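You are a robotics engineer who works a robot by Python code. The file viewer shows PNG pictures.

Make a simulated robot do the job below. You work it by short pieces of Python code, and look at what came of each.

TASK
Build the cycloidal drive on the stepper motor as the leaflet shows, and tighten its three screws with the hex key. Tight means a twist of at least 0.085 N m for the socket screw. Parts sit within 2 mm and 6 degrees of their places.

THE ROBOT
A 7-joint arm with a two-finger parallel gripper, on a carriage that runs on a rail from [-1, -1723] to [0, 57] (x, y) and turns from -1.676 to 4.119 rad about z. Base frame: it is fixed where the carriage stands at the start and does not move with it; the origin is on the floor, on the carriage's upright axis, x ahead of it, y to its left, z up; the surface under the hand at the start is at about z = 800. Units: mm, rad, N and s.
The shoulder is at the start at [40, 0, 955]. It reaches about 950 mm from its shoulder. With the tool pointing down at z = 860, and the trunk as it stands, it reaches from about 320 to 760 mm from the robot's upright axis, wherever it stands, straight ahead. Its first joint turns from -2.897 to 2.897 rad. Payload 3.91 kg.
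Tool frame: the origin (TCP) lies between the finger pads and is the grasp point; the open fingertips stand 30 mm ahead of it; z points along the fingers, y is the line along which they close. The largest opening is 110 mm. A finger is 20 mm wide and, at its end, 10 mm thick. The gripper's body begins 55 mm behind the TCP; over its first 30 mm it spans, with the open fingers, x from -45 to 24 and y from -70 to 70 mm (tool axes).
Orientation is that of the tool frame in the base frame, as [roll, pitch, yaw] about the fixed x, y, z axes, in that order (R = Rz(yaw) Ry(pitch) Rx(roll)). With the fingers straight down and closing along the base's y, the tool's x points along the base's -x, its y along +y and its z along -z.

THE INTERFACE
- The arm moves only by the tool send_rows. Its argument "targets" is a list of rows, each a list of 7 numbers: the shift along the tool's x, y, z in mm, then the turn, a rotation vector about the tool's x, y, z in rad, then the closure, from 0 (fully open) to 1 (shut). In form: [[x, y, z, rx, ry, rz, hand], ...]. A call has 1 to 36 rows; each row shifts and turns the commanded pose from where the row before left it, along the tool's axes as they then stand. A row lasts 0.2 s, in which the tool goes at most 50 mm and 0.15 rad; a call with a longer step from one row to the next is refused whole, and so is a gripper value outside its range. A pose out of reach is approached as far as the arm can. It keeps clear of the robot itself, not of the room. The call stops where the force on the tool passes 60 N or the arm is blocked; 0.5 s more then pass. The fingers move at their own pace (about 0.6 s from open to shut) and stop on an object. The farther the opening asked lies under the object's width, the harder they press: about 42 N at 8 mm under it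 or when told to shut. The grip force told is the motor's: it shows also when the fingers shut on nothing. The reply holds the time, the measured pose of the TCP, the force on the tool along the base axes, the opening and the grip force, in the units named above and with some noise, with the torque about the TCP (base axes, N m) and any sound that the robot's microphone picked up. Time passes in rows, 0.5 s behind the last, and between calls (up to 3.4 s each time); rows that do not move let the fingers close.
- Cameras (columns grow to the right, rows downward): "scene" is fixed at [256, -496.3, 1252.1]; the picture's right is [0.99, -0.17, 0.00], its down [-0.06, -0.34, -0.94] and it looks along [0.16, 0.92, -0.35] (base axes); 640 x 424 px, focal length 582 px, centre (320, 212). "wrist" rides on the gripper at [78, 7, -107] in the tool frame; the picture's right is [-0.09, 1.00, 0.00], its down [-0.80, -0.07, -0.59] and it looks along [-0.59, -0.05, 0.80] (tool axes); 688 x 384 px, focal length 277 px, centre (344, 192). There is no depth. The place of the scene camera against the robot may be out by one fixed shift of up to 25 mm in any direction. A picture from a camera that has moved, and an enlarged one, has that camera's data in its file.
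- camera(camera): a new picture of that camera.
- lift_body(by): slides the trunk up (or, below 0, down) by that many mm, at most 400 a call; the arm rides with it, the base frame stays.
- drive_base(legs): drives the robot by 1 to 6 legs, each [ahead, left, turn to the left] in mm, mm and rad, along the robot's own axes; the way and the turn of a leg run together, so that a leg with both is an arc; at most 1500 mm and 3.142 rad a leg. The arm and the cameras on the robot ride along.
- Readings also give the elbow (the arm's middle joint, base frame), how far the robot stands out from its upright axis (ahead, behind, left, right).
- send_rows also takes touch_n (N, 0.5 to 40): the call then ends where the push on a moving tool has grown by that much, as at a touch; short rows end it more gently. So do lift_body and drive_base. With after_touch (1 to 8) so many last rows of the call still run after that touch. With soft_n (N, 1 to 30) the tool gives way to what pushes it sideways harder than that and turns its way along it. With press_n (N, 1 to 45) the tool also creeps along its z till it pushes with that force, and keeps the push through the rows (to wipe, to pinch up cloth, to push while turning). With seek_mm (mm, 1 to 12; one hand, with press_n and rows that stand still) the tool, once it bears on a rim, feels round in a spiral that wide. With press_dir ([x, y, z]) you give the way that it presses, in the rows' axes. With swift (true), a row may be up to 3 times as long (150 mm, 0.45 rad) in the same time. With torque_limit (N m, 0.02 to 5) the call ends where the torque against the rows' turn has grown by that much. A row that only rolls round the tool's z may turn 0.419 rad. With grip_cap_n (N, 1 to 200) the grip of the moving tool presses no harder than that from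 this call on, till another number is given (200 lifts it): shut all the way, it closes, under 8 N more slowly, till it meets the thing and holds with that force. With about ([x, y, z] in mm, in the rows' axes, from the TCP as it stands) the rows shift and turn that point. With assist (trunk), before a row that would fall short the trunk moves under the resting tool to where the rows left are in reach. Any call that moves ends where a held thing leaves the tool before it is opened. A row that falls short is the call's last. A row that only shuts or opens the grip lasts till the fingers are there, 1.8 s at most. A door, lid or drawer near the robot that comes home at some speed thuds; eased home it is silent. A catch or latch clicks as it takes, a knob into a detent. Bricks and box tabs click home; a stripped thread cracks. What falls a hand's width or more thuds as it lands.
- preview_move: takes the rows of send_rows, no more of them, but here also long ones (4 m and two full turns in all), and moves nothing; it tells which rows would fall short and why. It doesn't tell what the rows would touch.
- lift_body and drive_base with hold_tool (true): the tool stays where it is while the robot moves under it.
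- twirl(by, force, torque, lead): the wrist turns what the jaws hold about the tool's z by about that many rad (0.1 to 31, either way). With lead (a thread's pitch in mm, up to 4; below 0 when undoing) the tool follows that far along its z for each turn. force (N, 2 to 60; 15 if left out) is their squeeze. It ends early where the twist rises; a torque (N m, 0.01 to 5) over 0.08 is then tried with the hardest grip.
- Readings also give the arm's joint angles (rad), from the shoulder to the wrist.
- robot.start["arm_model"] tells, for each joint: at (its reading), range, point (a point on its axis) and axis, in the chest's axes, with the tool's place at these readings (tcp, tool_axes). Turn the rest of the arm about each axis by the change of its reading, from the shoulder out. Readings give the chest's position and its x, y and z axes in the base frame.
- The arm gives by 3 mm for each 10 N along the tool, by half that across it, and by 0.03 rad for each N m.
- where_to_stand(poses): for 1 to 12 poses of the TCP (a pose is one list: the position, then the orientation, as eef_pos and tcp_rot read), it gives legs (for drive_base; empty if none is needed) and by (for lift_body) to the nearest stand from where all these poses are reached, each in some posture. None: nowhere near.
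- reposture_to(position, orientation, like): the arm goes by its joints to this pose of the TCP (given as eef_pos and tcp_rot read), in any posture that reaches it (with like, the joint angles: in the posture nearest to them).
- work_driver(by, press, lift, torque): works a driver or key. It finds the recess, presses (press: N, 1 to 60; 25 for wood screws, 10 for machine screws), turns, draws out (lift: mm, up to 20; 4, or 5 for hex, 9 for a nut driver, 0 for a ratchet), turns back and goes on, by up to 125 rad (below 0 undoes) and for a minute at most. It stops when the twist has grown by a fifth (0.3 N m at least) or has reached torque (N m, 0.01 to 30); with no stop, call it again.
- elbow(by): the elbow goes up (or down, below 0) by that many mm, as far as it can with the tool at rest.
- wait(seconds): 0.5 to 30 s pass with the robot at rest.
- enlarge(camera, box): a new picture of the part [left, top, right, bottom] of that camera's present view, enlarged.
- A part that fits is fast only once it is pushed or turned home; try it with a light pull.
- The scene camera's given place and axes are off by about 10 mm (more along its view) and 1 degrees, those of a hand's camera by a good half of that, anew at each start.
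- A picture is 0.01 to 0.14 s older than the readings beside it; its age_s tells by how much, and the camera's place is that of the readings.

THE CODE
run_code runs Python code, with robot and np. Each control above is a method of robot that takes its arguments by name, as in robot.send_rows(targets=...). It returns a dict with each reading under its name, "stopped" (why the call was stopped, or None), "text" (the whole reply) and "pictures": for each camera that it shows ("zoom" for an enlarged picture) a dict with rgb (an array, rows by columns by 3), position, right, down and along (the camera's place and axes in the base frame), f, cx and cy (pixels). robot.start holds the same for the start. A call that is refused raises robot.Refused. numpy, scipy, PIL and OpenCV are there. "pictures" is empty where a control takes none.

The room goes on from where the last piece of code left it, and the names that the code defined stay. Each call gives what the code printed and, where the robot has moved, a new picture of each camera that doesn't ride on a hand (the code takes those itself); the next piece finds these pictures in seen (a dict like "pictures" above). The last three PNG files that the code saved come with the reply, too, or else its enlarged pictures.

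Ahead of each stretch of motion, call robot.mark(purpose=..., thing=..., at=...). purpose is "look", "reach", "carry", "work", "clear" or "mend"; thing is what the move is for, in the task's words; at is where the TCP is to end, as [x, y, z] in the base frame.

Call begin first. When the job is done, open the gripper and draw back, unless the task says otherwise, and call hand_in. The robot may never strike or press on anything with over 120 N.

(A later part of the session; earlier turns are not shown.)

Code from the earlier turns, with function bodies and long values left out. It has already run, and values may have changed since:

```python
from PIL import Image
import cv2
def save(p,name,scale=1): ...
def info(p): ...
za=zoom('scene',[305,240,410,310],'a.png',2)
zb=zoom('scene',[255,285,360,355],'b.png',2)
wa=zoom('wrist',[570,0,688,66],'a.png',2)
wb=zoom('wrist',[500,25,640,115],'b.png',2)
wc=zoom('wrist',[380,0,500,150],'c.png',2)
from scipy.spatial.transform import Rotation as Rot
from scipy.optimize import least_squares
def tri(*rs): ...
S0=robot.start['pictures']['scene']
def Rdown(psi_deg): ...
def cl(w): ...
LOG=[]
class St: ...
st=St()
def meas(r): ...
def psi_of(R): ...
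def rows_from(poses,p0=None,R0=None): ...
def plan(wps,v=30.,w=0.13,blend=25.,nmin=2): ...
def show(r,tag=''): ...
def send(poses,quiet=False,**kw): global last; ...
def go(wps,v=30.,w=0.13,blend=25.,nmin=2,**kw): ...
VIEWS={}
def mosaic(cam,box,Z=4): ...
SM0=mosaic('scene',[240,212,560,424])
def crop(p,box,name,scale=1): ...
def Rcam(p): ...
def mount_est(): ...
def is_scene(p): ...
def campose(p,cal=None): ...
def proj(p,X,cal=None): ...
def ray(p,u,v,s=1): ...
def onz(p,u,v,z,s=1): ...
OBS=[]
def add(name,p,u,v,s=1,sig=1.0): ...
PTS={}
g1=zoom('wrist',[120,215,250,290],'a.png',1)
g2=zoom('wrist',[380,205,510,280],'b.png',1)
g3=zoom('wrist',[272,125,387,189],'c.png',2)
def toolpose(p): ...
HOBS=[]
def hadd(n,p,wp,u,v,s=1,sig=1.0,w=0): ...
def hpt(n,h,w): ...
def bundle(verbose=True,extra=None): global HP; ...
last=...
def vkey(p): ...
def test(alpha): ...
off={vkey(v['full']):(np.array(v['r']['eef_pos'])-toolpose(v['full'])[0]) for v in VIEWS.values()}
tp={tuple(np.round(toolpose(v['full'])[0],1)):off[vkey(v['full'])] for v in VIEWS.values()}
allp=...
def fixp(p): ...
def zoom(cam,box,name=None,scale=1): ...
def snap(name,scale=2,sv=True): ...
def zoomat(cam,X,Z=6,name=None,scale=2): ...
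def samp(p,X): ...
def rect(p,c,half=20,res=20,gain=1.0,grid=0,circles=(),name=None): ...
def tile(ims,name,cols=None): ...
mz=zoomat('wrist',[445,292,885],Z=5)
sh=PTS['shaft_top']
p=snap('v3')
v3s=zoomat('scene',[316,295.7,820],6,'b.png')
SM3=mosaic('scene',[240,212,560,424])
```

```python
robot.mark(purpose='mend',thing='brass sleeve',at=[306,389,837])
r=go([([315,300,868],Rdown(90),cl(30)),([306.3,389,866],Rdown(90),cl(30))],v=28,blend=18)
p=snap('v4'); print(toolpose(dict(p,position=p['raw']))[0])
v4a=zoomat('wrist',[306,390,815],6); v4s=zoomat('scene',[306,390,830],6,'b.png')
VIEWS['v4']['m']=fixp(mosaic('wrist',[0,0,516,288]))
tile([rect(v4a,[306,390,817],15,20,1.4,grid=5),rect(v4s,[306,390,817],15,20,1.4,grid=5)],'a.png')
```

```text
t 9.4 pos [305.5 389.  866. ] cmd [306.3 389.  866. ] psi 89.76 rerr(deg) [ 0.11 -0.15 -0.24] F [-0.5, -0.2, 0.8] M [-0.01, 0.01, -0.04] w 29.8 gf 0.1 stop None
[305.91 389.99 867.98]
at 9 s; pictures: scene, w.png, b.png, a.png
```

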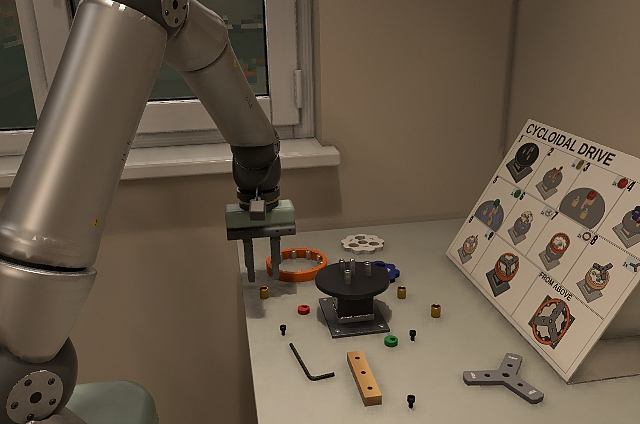

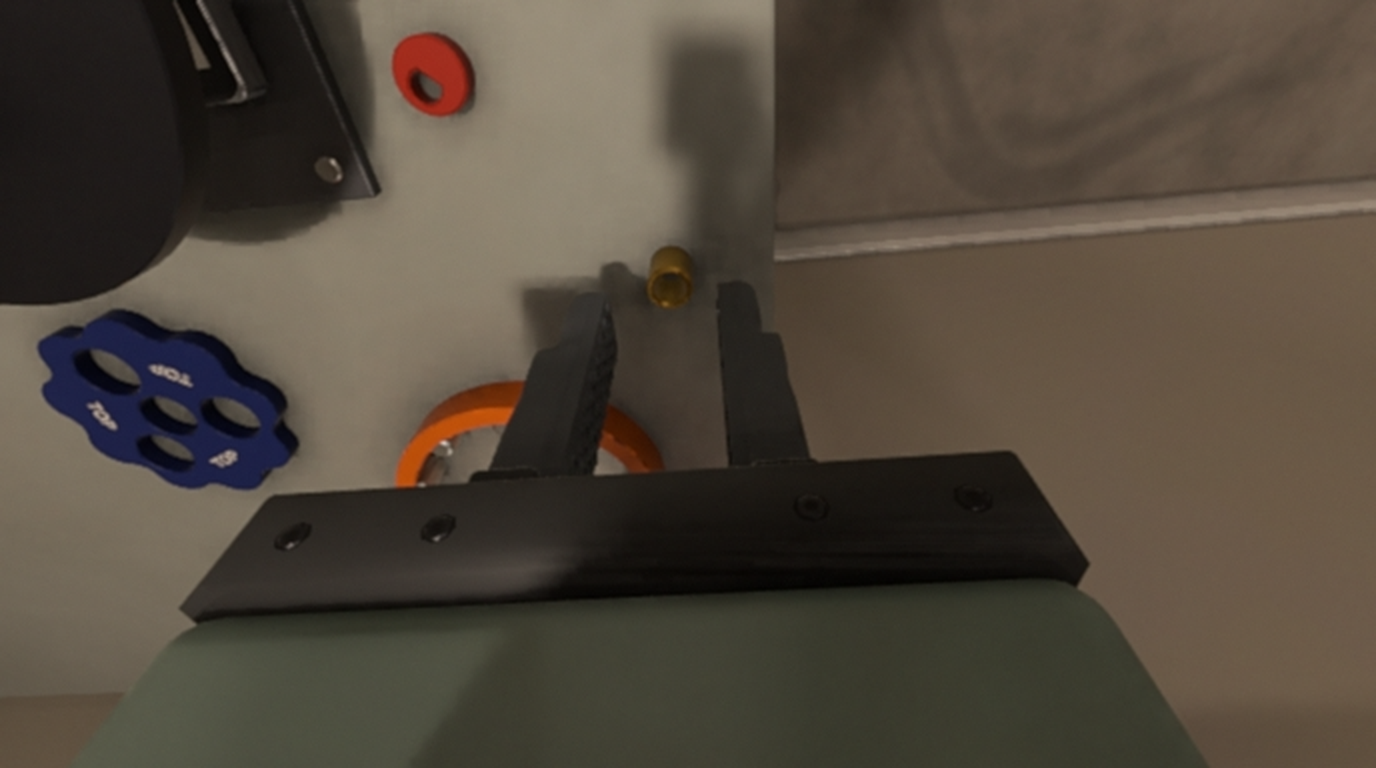

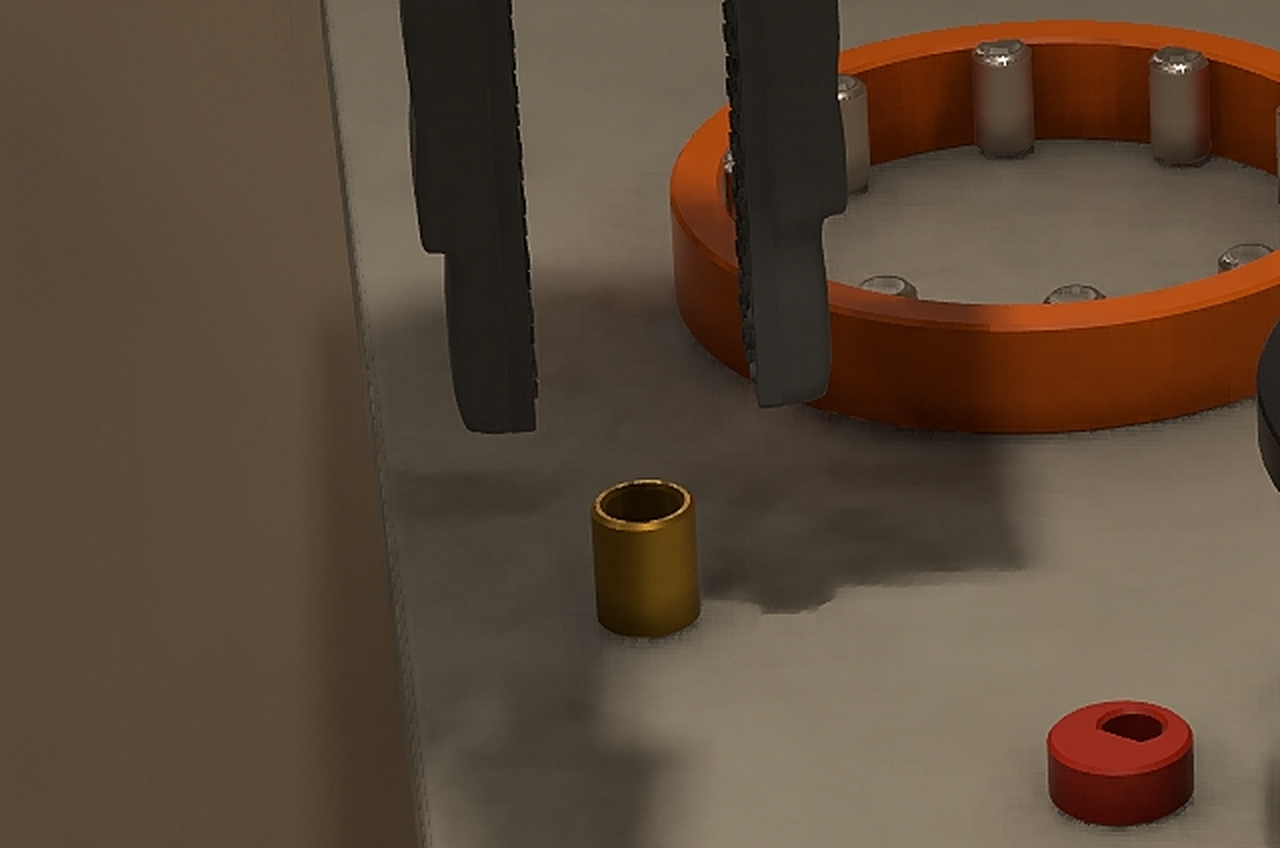

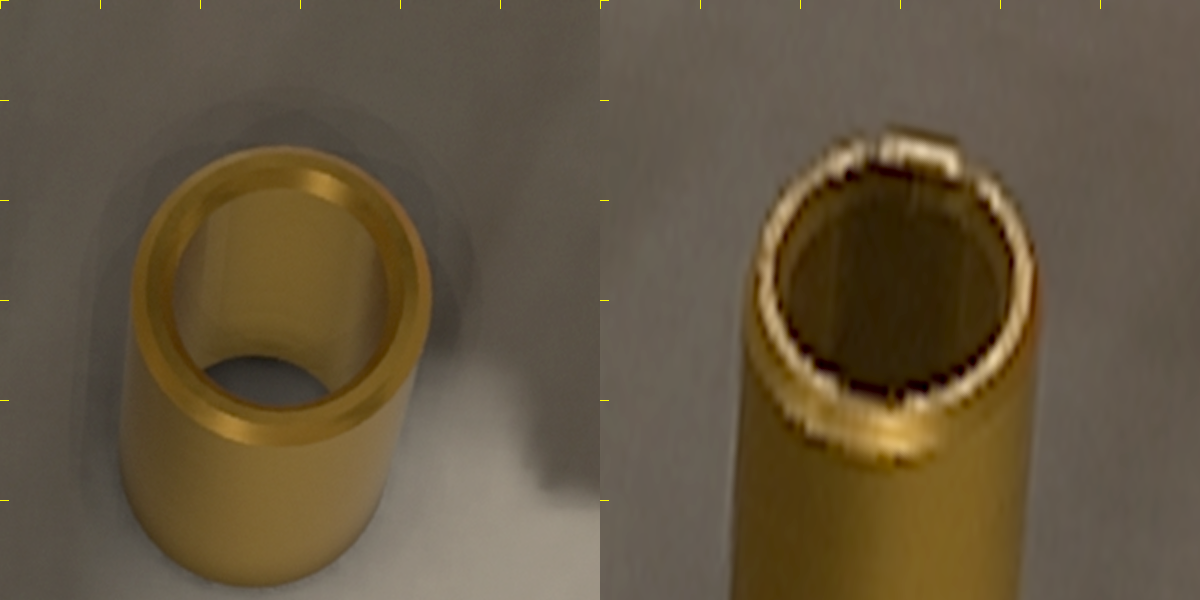

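```python
robot.mark(purpose='reach',thing='brass sleeve',at=[305.3,390.4,837])
r=go([([305.9,390.4,837],Rdown(90.2),cl(26))],v=15)
v5a=zoomat('wrist',[305.3,390.4,815],6)
tile([rect(v5a,[305.3,390.4,817],15,20,1.4,grid=5)],'a.png')
```

```text
t 10.8 pos [304.9 390.8 837.1] cmd [305.9 390.4 837. ] psi 90.33 rerr(deg) [ 0.12 -0.15  0.13] F [0.6, 0.2, -0.2] M [-0.01, 0.0, -0.01] w 26.0 gf 0.2 stop None
at 11 s; pictures: scene, a.png
```

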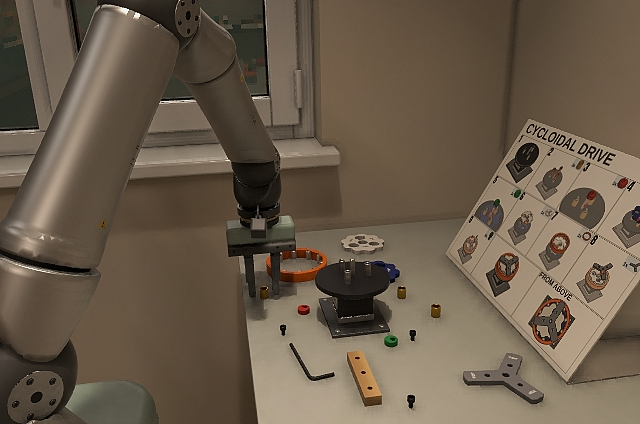

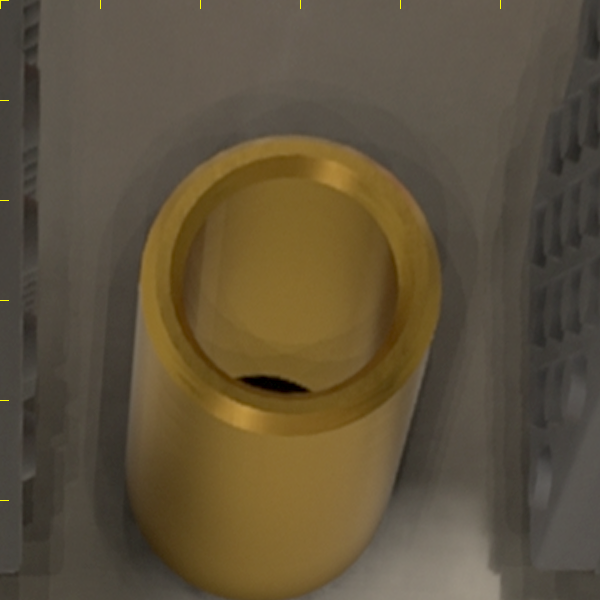

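```python
p=snap('v5',sv=False); VIEWS['v5']['m']=fixp(mosaic('wrist',[0,0,516,288])); print(toolpose(dict(p,position=p['raw']))[0])
r=send([(st.p,st.R,1.0)],grip_cap_n=12); print(r['text'])
p=snap('v6',sv=False); print(toolpose(dict(p,position=p['raw']))[0])
v6a=zoomat('wrist',[305.3,390.4,815],6); v6s=zoomat('scene',[305.3,390.4,830],6,'b.png')
tile([rect(v6a,[305.3,390.4,817],15,20,1.4,grid=5)],'a.png')
```

```text
[306.33 391.17 837.95]
 t 11.9 pos [305.  390.8 837.1] cmd [305.9 390.4 837. ] psi 90.33 rerr(deg) [ 0.12 -0.26  0.13] F [0.2, -0.2, 0.1] M [0.01, 0.04, 0.01] w 14.0 gf 12.2 stop None
time: 11.9
eef_pos: [305.0, 390.8, 837.1]
tcp_rot: [-3.137, 0.002, -1.565]
ft_force: [0.2, -0.2, 0.1]
mean force: [0.06, -0.16, -0.15]
moment: [0.01, 0.04, 0.01]
width: 14.0
grasp_force: 12.2
joint angles: [-0.674, 0.476, 0.368, 1.944, -0.243, 0.761, -0.396]
elbow: [193.2, 138.9, 1278.2]
joints allow a turn about the tool's z of: [4.363, -3.316]
trunk travel left (down, up): [-400.0, 190.0]
robot x, y, heading: [1.1, -2.7, 0.0]
stands out: [362.0, 209.0, 447.0, 1933.0]
chest position: [-0.3, -0.1, 955.3]
chest axes: [[1.0, 0.0, 0.0], [0.0, 1.0, 0.0], [0.0, 0.0, 1.0]]
[306.43 391.26 837.85]
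at 12 s; pictures: scene, b.png, a.png
```

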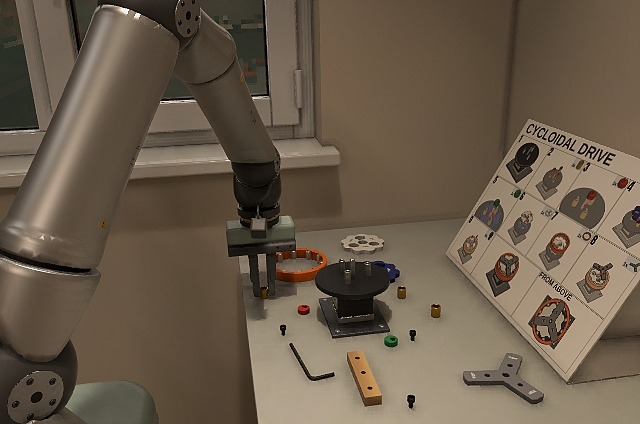

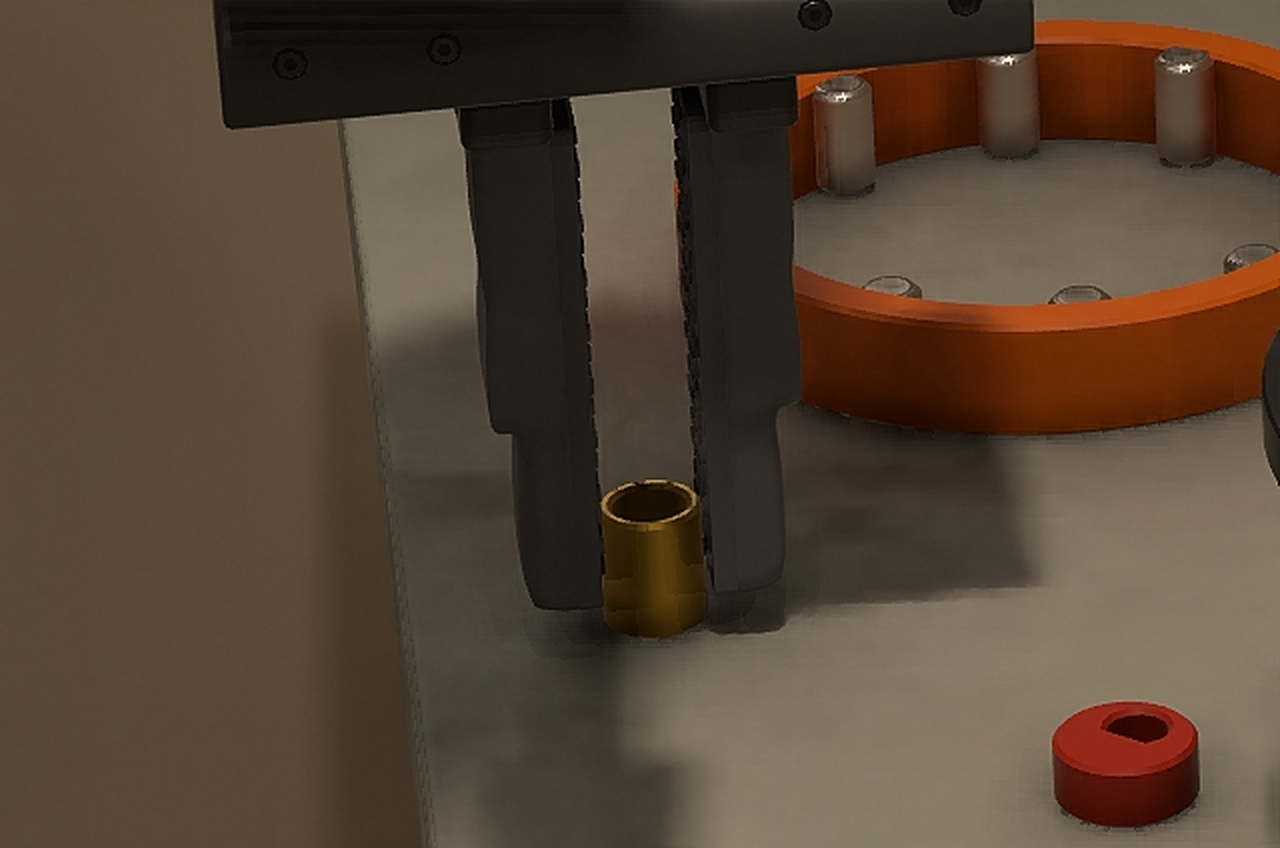

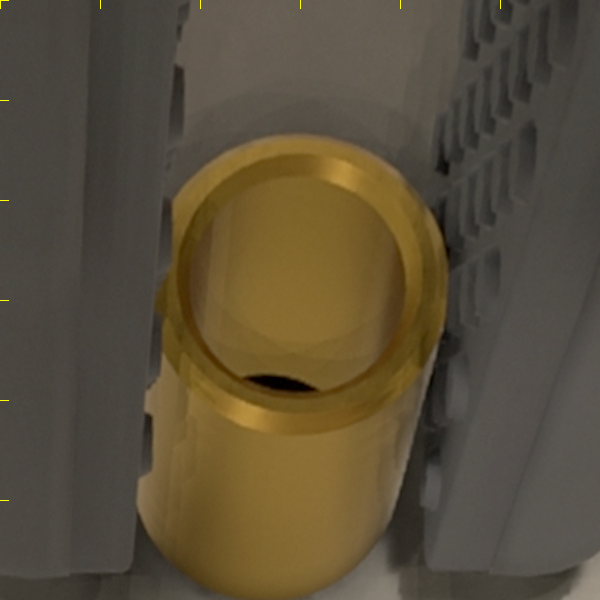

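```python
robot.mark(purpose='carry',thing='brass sleeve',at=[427.8,319.1,907])
r=go([([310,386,900],Rdown(90),1.0),([360,355,950],Rdown(90),1.0),([427.8,319.1,942],Rdown(90),1.0)],v=30,blend=25)
p=snap('v7'); print(toolpose(dict(p,position=p['raw']))[0])
v7a=zoomat('wrist',[440,297,890],3,'a.png'); v7s=zoomat('scene',[435,310,905],6,'b.png')
VIEWS['v7']['m']=fixp(mosaic('wrist',[0,0,516,288]))
```

```text
t 14.2 pos [428.5 317.8 941.8] cmd [427.8 319.1 942. ] psi 89.82 rerr(deg) [ 0.17 -0.15 -0.18] F [-0.6, 0.0, 0.6] M [0.01, -0.02, -0.02] w 14.0 gf 11.4 stop None
[428.1  320.04 942.86]
at 14 s; pictures: scene, w.png, a.png, b.png
```

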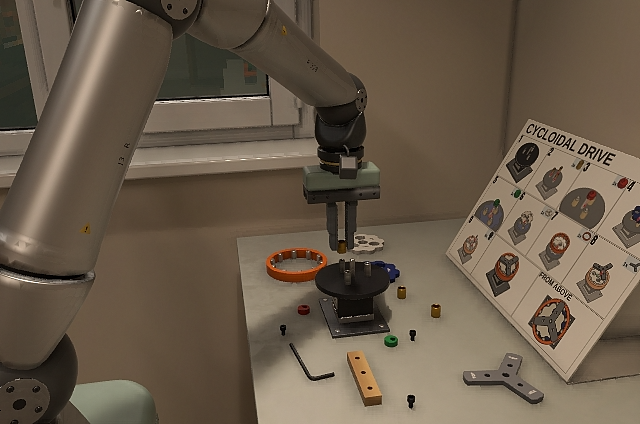

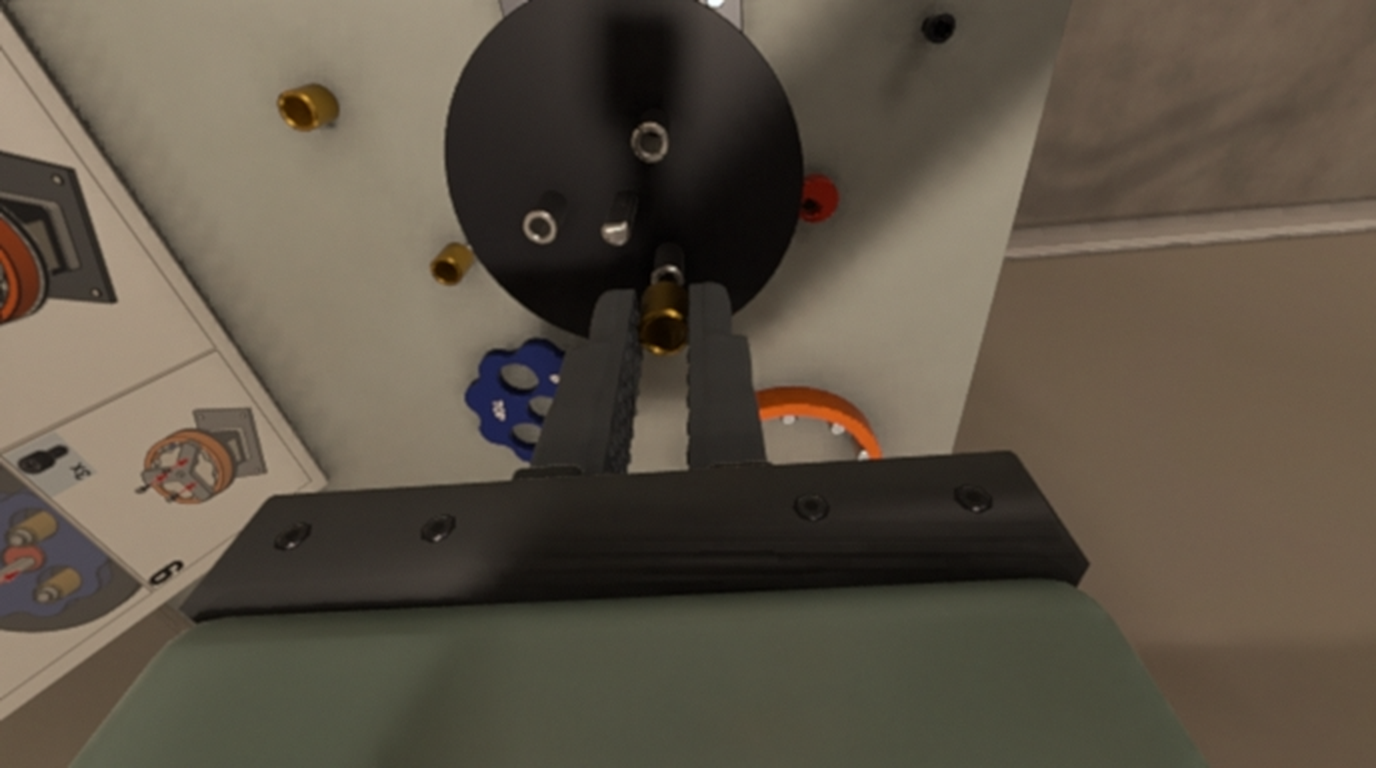

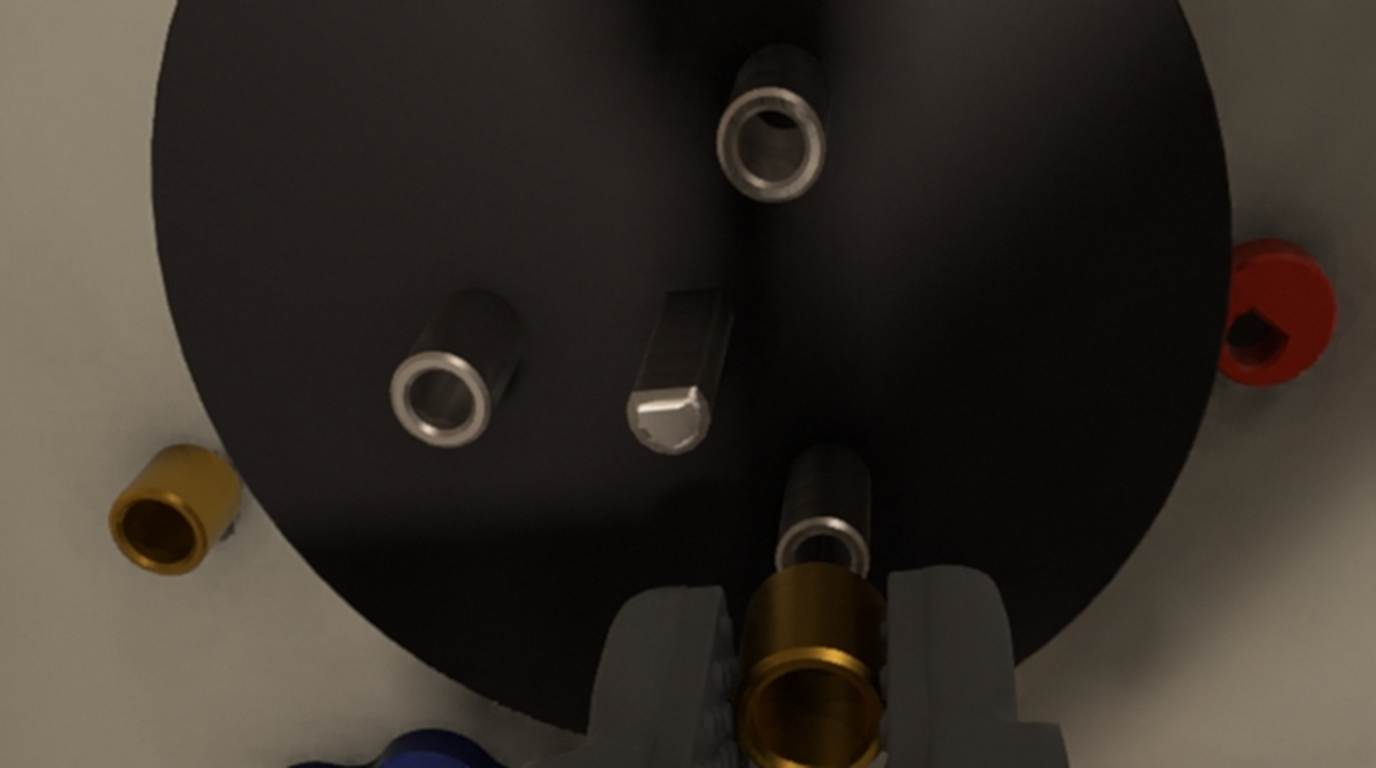

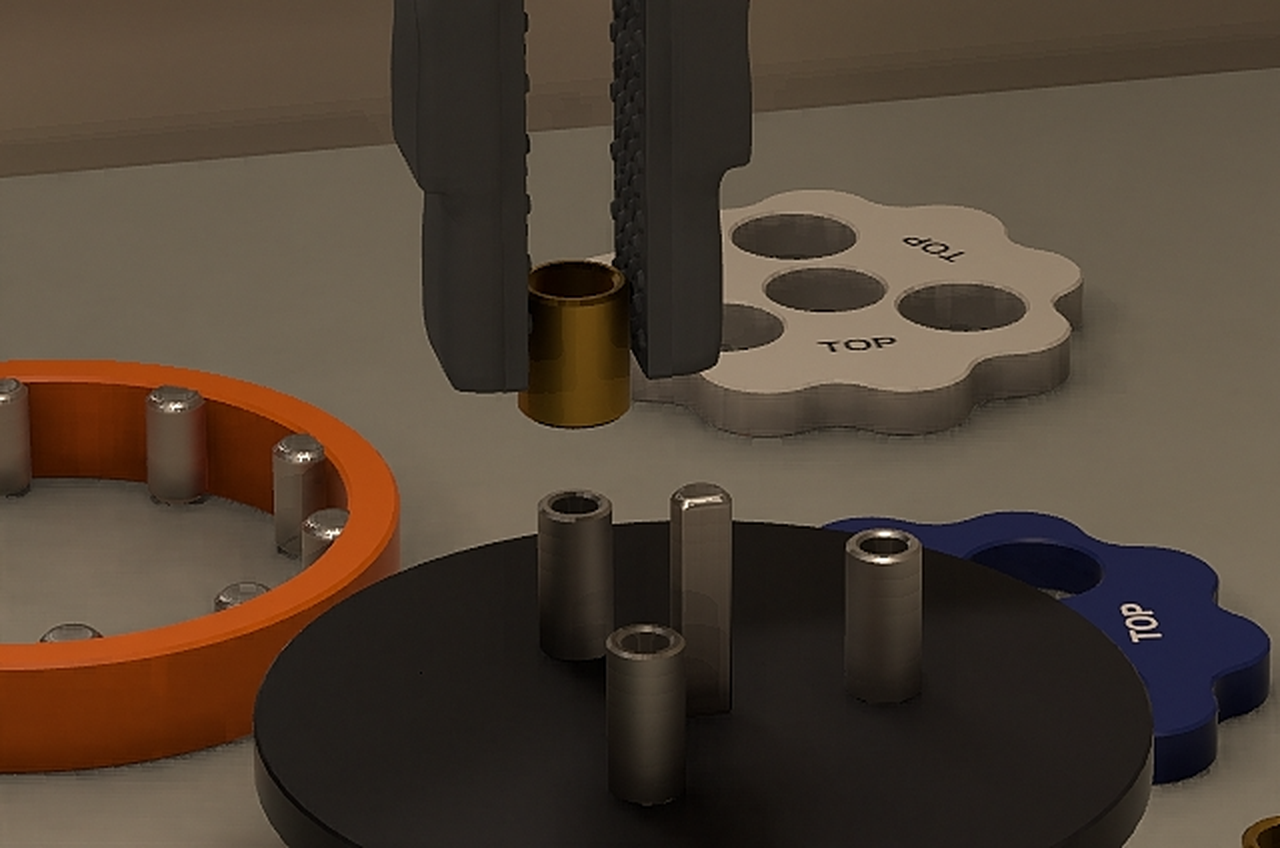

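```python
from scipy.ndimage import gaussian_filter1d
def edges(p,c,r0,tol=1.0,ang=None,pol=0,chan=None,step=4,sm=0.12):
    a=np.radians(np.arange(0,360,step) if ang is None else np.arange(ang[0],ang[1],step))
    rr=np.arange(r0-tol-0.5,r0+tol+0.5,0.02)
    X=np.stack([c[0]+np.cos(a)[:,None]*rr,c[1]+np.sin(a)[:,None]*rr,np.full((len(a),len(rr)),c[2])],-1)
    uv=proj(p,X); H,W=p['rgb'].shape[:2]; ok=((uv[...,0]>2)&(uv[...,0]<W-2)&(uv[...,1]>2)&(uv[...,1]<H-2)).all(1)
    im=cv2.remap(p['rgb'].astype(np.float32),(uv[...,0]-0.5).astype(np.float32),(uv[...,1]-0.5).astype(np.float32),cv2.INTER_CUBIC)
    if chan is None and pol==0: g=np.linalg.norm(gaussian_filter1d(im,sm/0.02,axis=1,order=1),axis=2)
    else:
        I=im.mean(2) if chan is None else im@np.array(chan,float)
        g=gaussian_filter1d(I,sm/0.02,axis=1,order=1); g=np.abs(g) if pol==0 else g*pol
    g[:,:25]=0; g[:,-25:]=0; k=g.argmax(1); s=g.max(1); ok&=(k>25)&(k<len(rr)-26)
    return np.stack([c[0]+np.cos(a)*rr[k],c[1]+np.sin(a)*rr[k]],1)[ok],s[ok]
def fitcirc(p,c,r0,tol=1.0,ang=None,pol=0,chan=None,fixr=False,it=3,step=4,sm=0.12):
    c=np.array(c,float); r_=r0
    for i in range(it):
        E,s=edges(p,c,r_,tol if i==0 else max(0.35,tol/2**i),ang,pol,chan,step,sm)
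        if len(E)<6: return c,np.nan,np.nan,0
        wgt=np.minimum(1,s/np.median(s))
        f=lambda x:(np.linalg.norm(E-x[:2],axis=1)-(r0 if fixr else x[2]))*wgt
        x=least_squares(f,[c[0],c[1],r_],loss='cauchy',f_scale=0.08).x; c[:2]=x[:2]; r_=r0 if fixr else x[2]
    e=np.abs(f(x)); return c,round(float(r_),2),round(float(np.median(e)),3),int((e<0.15).sum())
C=np.array([440.3,297.5]); PIN=[np.r_[C+25*np.array([np.cos(a),np.sin(a)]),890.2] for a in np.radians([0,120,240])]
v7p=[zoomat('wrist',q,6) for q in PIN]
for i in range(3):
    ang=(185,355) if i==1 else None
    print(i,'outer',fitcirc(v7p[i],PIN[i]-[0,0,0.7],5,1.5,ang,pol=-1)); print(i,'inner',fitcirc(v7p[i],PIN[i]-[0,0,0.7],3.1,1.0,ang,pol=1))
print('plate',fitcirc(VIEWS['v7']['m'],[440.3,297.5,869.5],58,3,(-60,60),pol=1),fitcirc(VIEWS['v7']['m'],[440.3,297.5,869.5],58,3,(120,230),pol=1))
tp_,tR=toolpose(v7p[1]); print(tp_)
tile([rect(v7p[i],PIN[i],10,22,1.5,grid=5) for i in range(3)]+[rect(v7p[1],[427.8,319.1,941.8-20.1],10,22,1.8,grid=5),rect(v7p[1],[427.8,319.1,941.8-37.1+0.7],10,22,1.8,grid=5),rect(v7s,[427.8,319.1,941.8-20.1],10,22,1.8,grid=5)],'a.png',3)
```

```text
0 outer (array([465.62, 296.63, 889.5 ]), 5.04, 0.014, 89)
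0 inner (array([465.53, 296.52, 889.5 ]), 3.33, 0.039, 70)
1 outer (array([428.65, 318.07, 889.5 ]), 5.09, 0.011, 43)
1 inner (array([428.64, 318.1 , 889.5 ]), 3.21, 0.006, 38)
2 outer (array([428.9 , 275.17, 889.5 ]), 4.85, 0.051, 71)
2 inner (array([428.65, 275.31, 889.5 ]), 3.19, 0.007, 83)
plate (array([440.72, 296.21, 869.5 ]), 58.81, 0.013, 30) (array([440.76, 296.28, 869.5 ]), 58.89, 0.014, 27)
[428.5 317.8 941.8]
at 14 s; pictures: a.png
```

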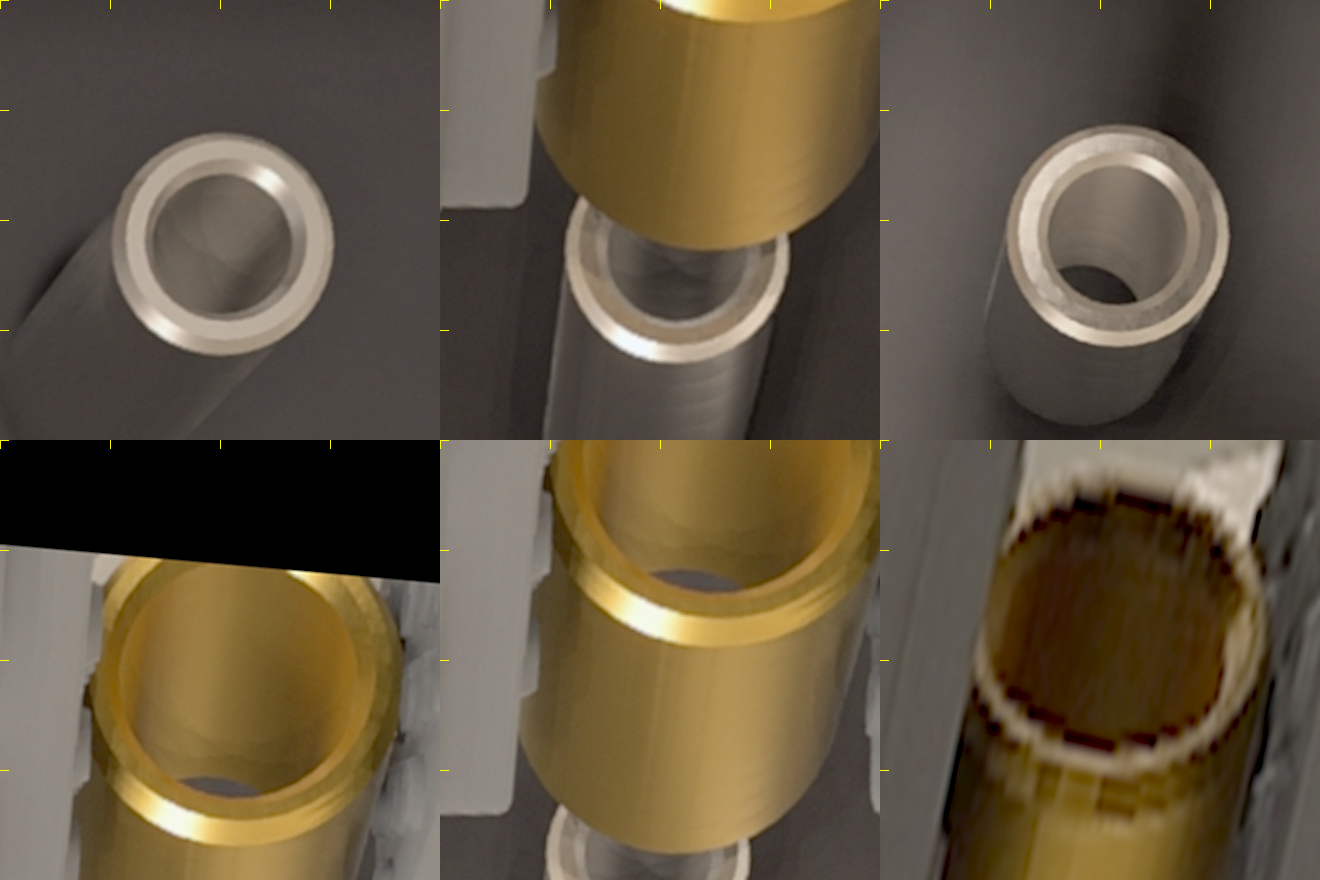

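```python
def vline(zs,xy=None,R=None,g=None):
    xy0=st.p[:2].copy(); xy=xy0 if xy is None else np.array(xy,float); R1=st.R if R is None else R; g=st.g if g is None else g
    out=[]; rv=Rot.from_matrix(st.R.T@R1).as_rotvec()
    for i,z in enumerate(zs):
        f=min(1,(i+1)/2)
        out.append((np.r_[xy0+f*(xy-xy0),z],st.R@Rot.from_rotvec(rv*f).as_matrix(),g))
    return out
r=send(vline([938,933,929.5,927.5,925.5,923,919,915,911,908.5,907.2,906.5]),touch_n=6); print(r['text'])
s=zoomat('scene',[435,310,890],6,'b.png')
```

```text
t 16.7 pos [427.6 318.8 907.3] cmd [427.8 319.1 906.5] psi 89.82 rerr(deg) [ 0.17 -0.15 -0.18] F [0.2, 0.2, 1.7] M [-0.02, -0.01, -0.01] w 14.0 gf 11.9 stop None
time: 16.7
eef_pos: [427.6, 318.8, 907.3]
tcp_rot: [-3.139, 0.003, -1.574]
ft_force: [0.2, 0.2, 1.7]
moment: [-0.02, -0.01, -0.01]
width: 14.0
grasp_force: 11.9
joint angles: [-0.417, 0.428, 0.344, 1.778, -0.171, 0.962, -0.738]
elbow: [207.7, 87.3, 1286.0]
joints allow a turn about the tool's z of: [4.712, -2.967]
trunk travel left (down, up): [-400.0, 190.0]
robot x, y, heading: [1.1, -2.7, 0.0]
stands out: [485.0, 209.0, 376.0, 1933.0]
chest position: [-0.4, -0.2, 955.3]
chest axes: [[1.0, 0.0, 0.0001], [0.0, 1.0, 0.0001], [-0.0001, -0.0001, 1.0]]
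at 17 s; pictures: scene, b.png
```

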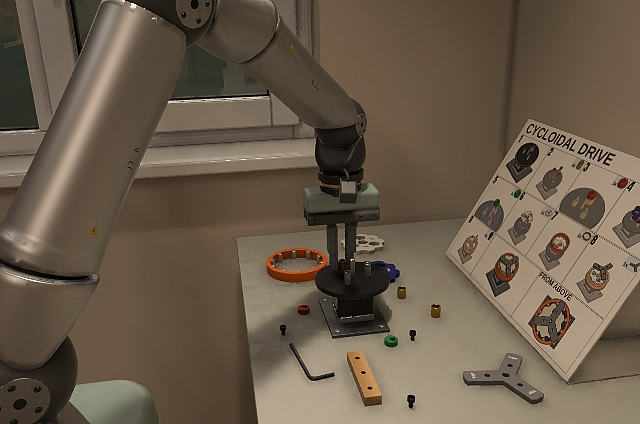

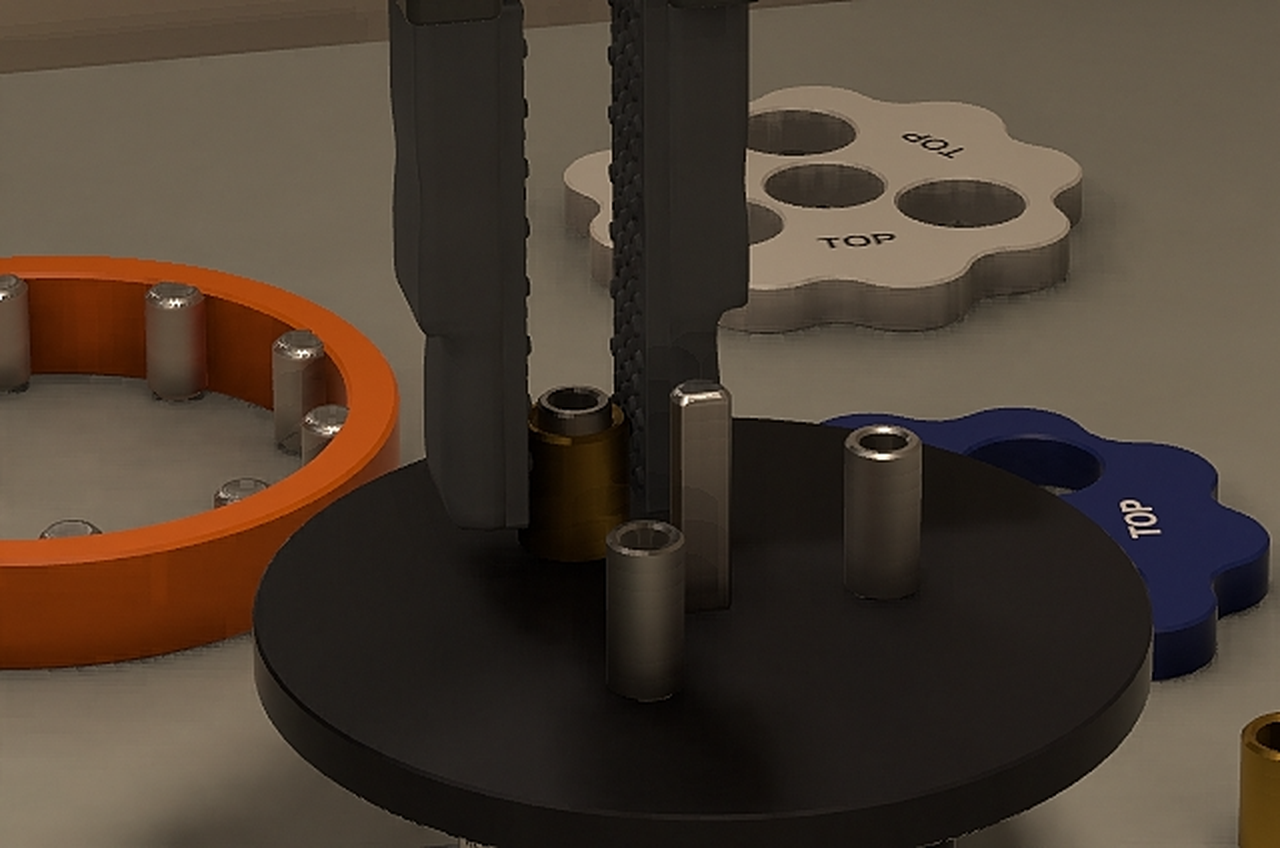

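```python
p=snap('v8',sv=False); VIEWS['v8']['m']=fixp(mosaic('wrist',[0,0,516,288]))
PTS['pinB_top']=np.array([427.9,318.9,890.2])
feat={'pin_top':(5,-1,0.7),'pinF_top':(5,-1,0.7),'pinB_top':(5,-1,0.7),'sleeveA_top':(5.45,0,0.7),'sleeveB_top':(5.45,0,0.7),'bolt':(3.5,-1,0.4),'bolt2':(3.5,-1,0.4),'red_top':(9.3,0,0),'green_top':(9.3,0,0),'screwA_top':(5,0,0.5),'screwB_top':(5,0,.5)}
ims=[]
for k in ['v0','v1','v2','v3','v4','v5','v7','v8']:
    m=VIEWS[k]['m']
    for n in ['pin_top','pinF_top','pinB_top','sleeveA_top','sleeveB_top','bolt','bolt2','red_top','green_top']:
        ims.append(rect(m,PTS[n],11,7,1.4))
tile(ims,'a.png',9)
```

```text
at 17 s; pictures: a.png
```

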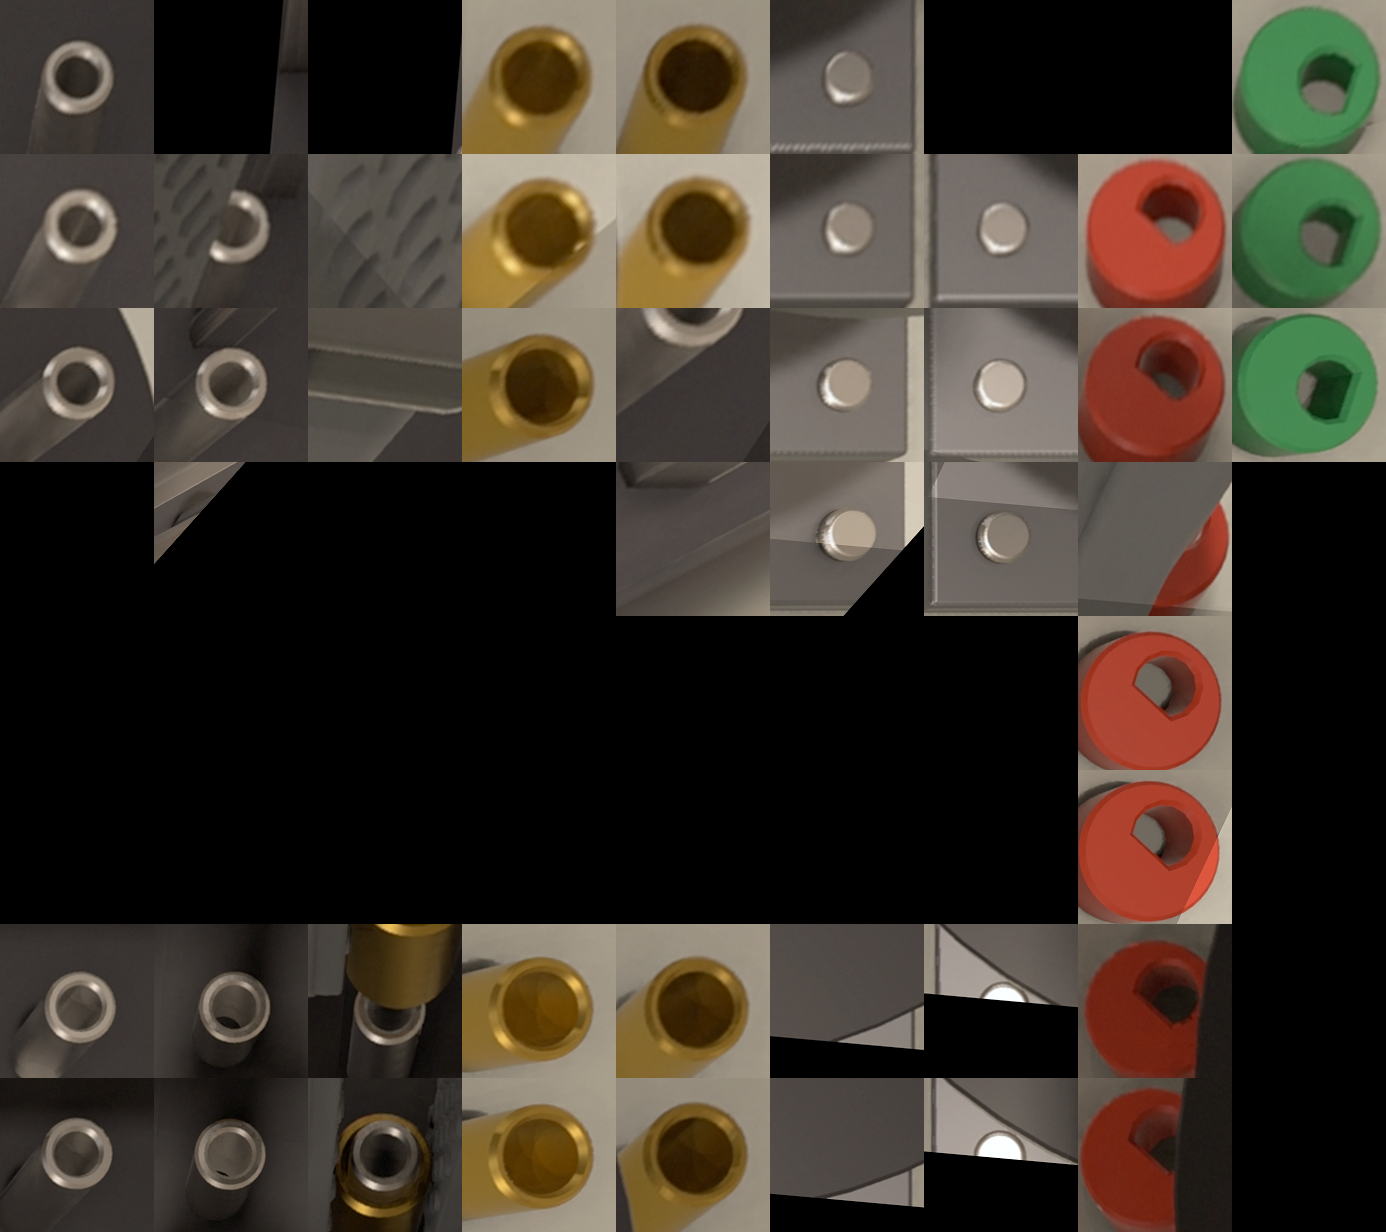

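```python
# tag every wrist picture with its view
def viewof(p):
    for k,v in VIEWS.items():
        if np.allclose(v['full']['raw'],p['raw'],atol=0.051): return k
AUTO=[]
def auto(n,p,r0,pol,dz,ang=None,tol=1.5,chan=None,sig=0.6):
    c,r_,e,cnt=fitcirc(p,PTS[n]-[0,0,dz],r0,tol,ang,pol,chan)
    u,v=proj(p,c+[0,0,dz]); print(n,viewof(p) if not is_scene(p) else 'scene',c-PTS[n],r_,e,cnt); AUTO.append((n,p,u,v,sig))
for k in ['v0','v1','v2','v7','v8']: auto('pin_top',VIEWS[k]['m'],5,-1,0.7)
for k in ['v2','v7','v8']: auto('pinF_top',VIEWS[k]['m'],5,-1,0.7)
auto('pinB_top',VIEWS['v7']['m'],5,-1,0.7,(185,355))
for k in ['v0','v1','v2','v7','v8']: auto('sleeveA_top',VIEWS[k]['m'],7.5,0,0.7,(-50,110) if k in('v7','v8','v2') else (-10,150),chan=(-.3,-.3,1))
for k in ['v0','v1','v7','v8']: auto('sleeveB_top',VIEWS[k]['m'],7.5,0,0.7,(-50,120) if k in('v7','v8') else (-10,150),chan=(-.3,-.3,1))
for k,a in dict(v1=(0,170),v2=(-5,160),v4=(-70,95),v5=(-70,95)).items(): auto('red_top',VIEWS[k]['m'],10,0,0.5,a,chan=(1,-1,0))
for k,a in dict(v0=(0,160),v1=(-40,130),v2=(-70,90)).items(): auto('green_top',VIEWS[k]['m'],10,0,0.5,a,chan=(1,-1,0))
```

```text
pin_top v0 [ 0.18  0.54 -0.7 ] 5.09 0.041 79
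pin_top v1 [ 0.74  1.16 -0.7 ] 5.14 0.036 87
pin_top v2 [ 0.9   0.76 -0.7 ] 5.13 0.031 90
pin_top v7 [ 0.64 -0.71 -0.7 ] 5.05 0.02 88
pin_top v8 [ 0.21  0.5  -0.7 ] 5.09 0.017 88
pinF_top v2 [ 0.55  0.6  -0.7 ] 5.1 0.016 90
pinF_top v7 [ 0.79 -0.85 -0.7 ] 4.88 0.059 69
pinF_top v8 [-0.06  0.3  -0.7 ] 5.09 0.007 85
pinB_top v7 [ 0.74 -0.86 -0.7 ] 5.1 0.017 43
sleeveA_top v0 [ 0.54  0.51 -0.7 ] 7.25 0.055 37
sleeveA_top v1 [ 1.06  0.51 -0.7 ] 7.43 0.063 33
sleeveA_top v2 [ 1.3   0.22 -0.7 ] 7.3 0.047 39
sleeveA_top v7 [ 0.68 -1.11 -0.7 ] 7.48 0.014 40
sleeveA_top v8 [ 0.77 -0.14 -0.7 ] 7.51 0.021 40
sleeveB_top v0 [ 0.57  0.68 -0.7 ] 7.38 0.035 40
sleeveB_top v1 [ 1.06  0.81 -0.7 ] 7.43 0.073 31
sleeveB_top v7 [ 0.8 -0.9 -0.7] 7.48 0.014 43
sleeveB_top v8 [ 0.7   0.31 -0.7 ] 7.51 0.025 43
red_top v1 [ 0.12  0.69 -0.5 ] 9.83 0.038 42
red_top v2 [ 0.03  0.29 -0.5 ] 9.91 0.046 39
red_top v4 [-0.45 -1.24 -0.5 ] 10.07 0.016 42
red_top v5 [-0.65 -0.6  -0.5 ] 10.08 0.01 42
green_top v0 [ 0.31  0.4  -0.5 ] 9.72 0.043 37
green_top v1 [ 0.58  0.66 -0.5 ] 9.74 0.046 39
green_top v2 [ 0.19  0.23 -0.5 ] 9.86 0.015 40
at 17 s; pictures: none, as the robot has not moved
```

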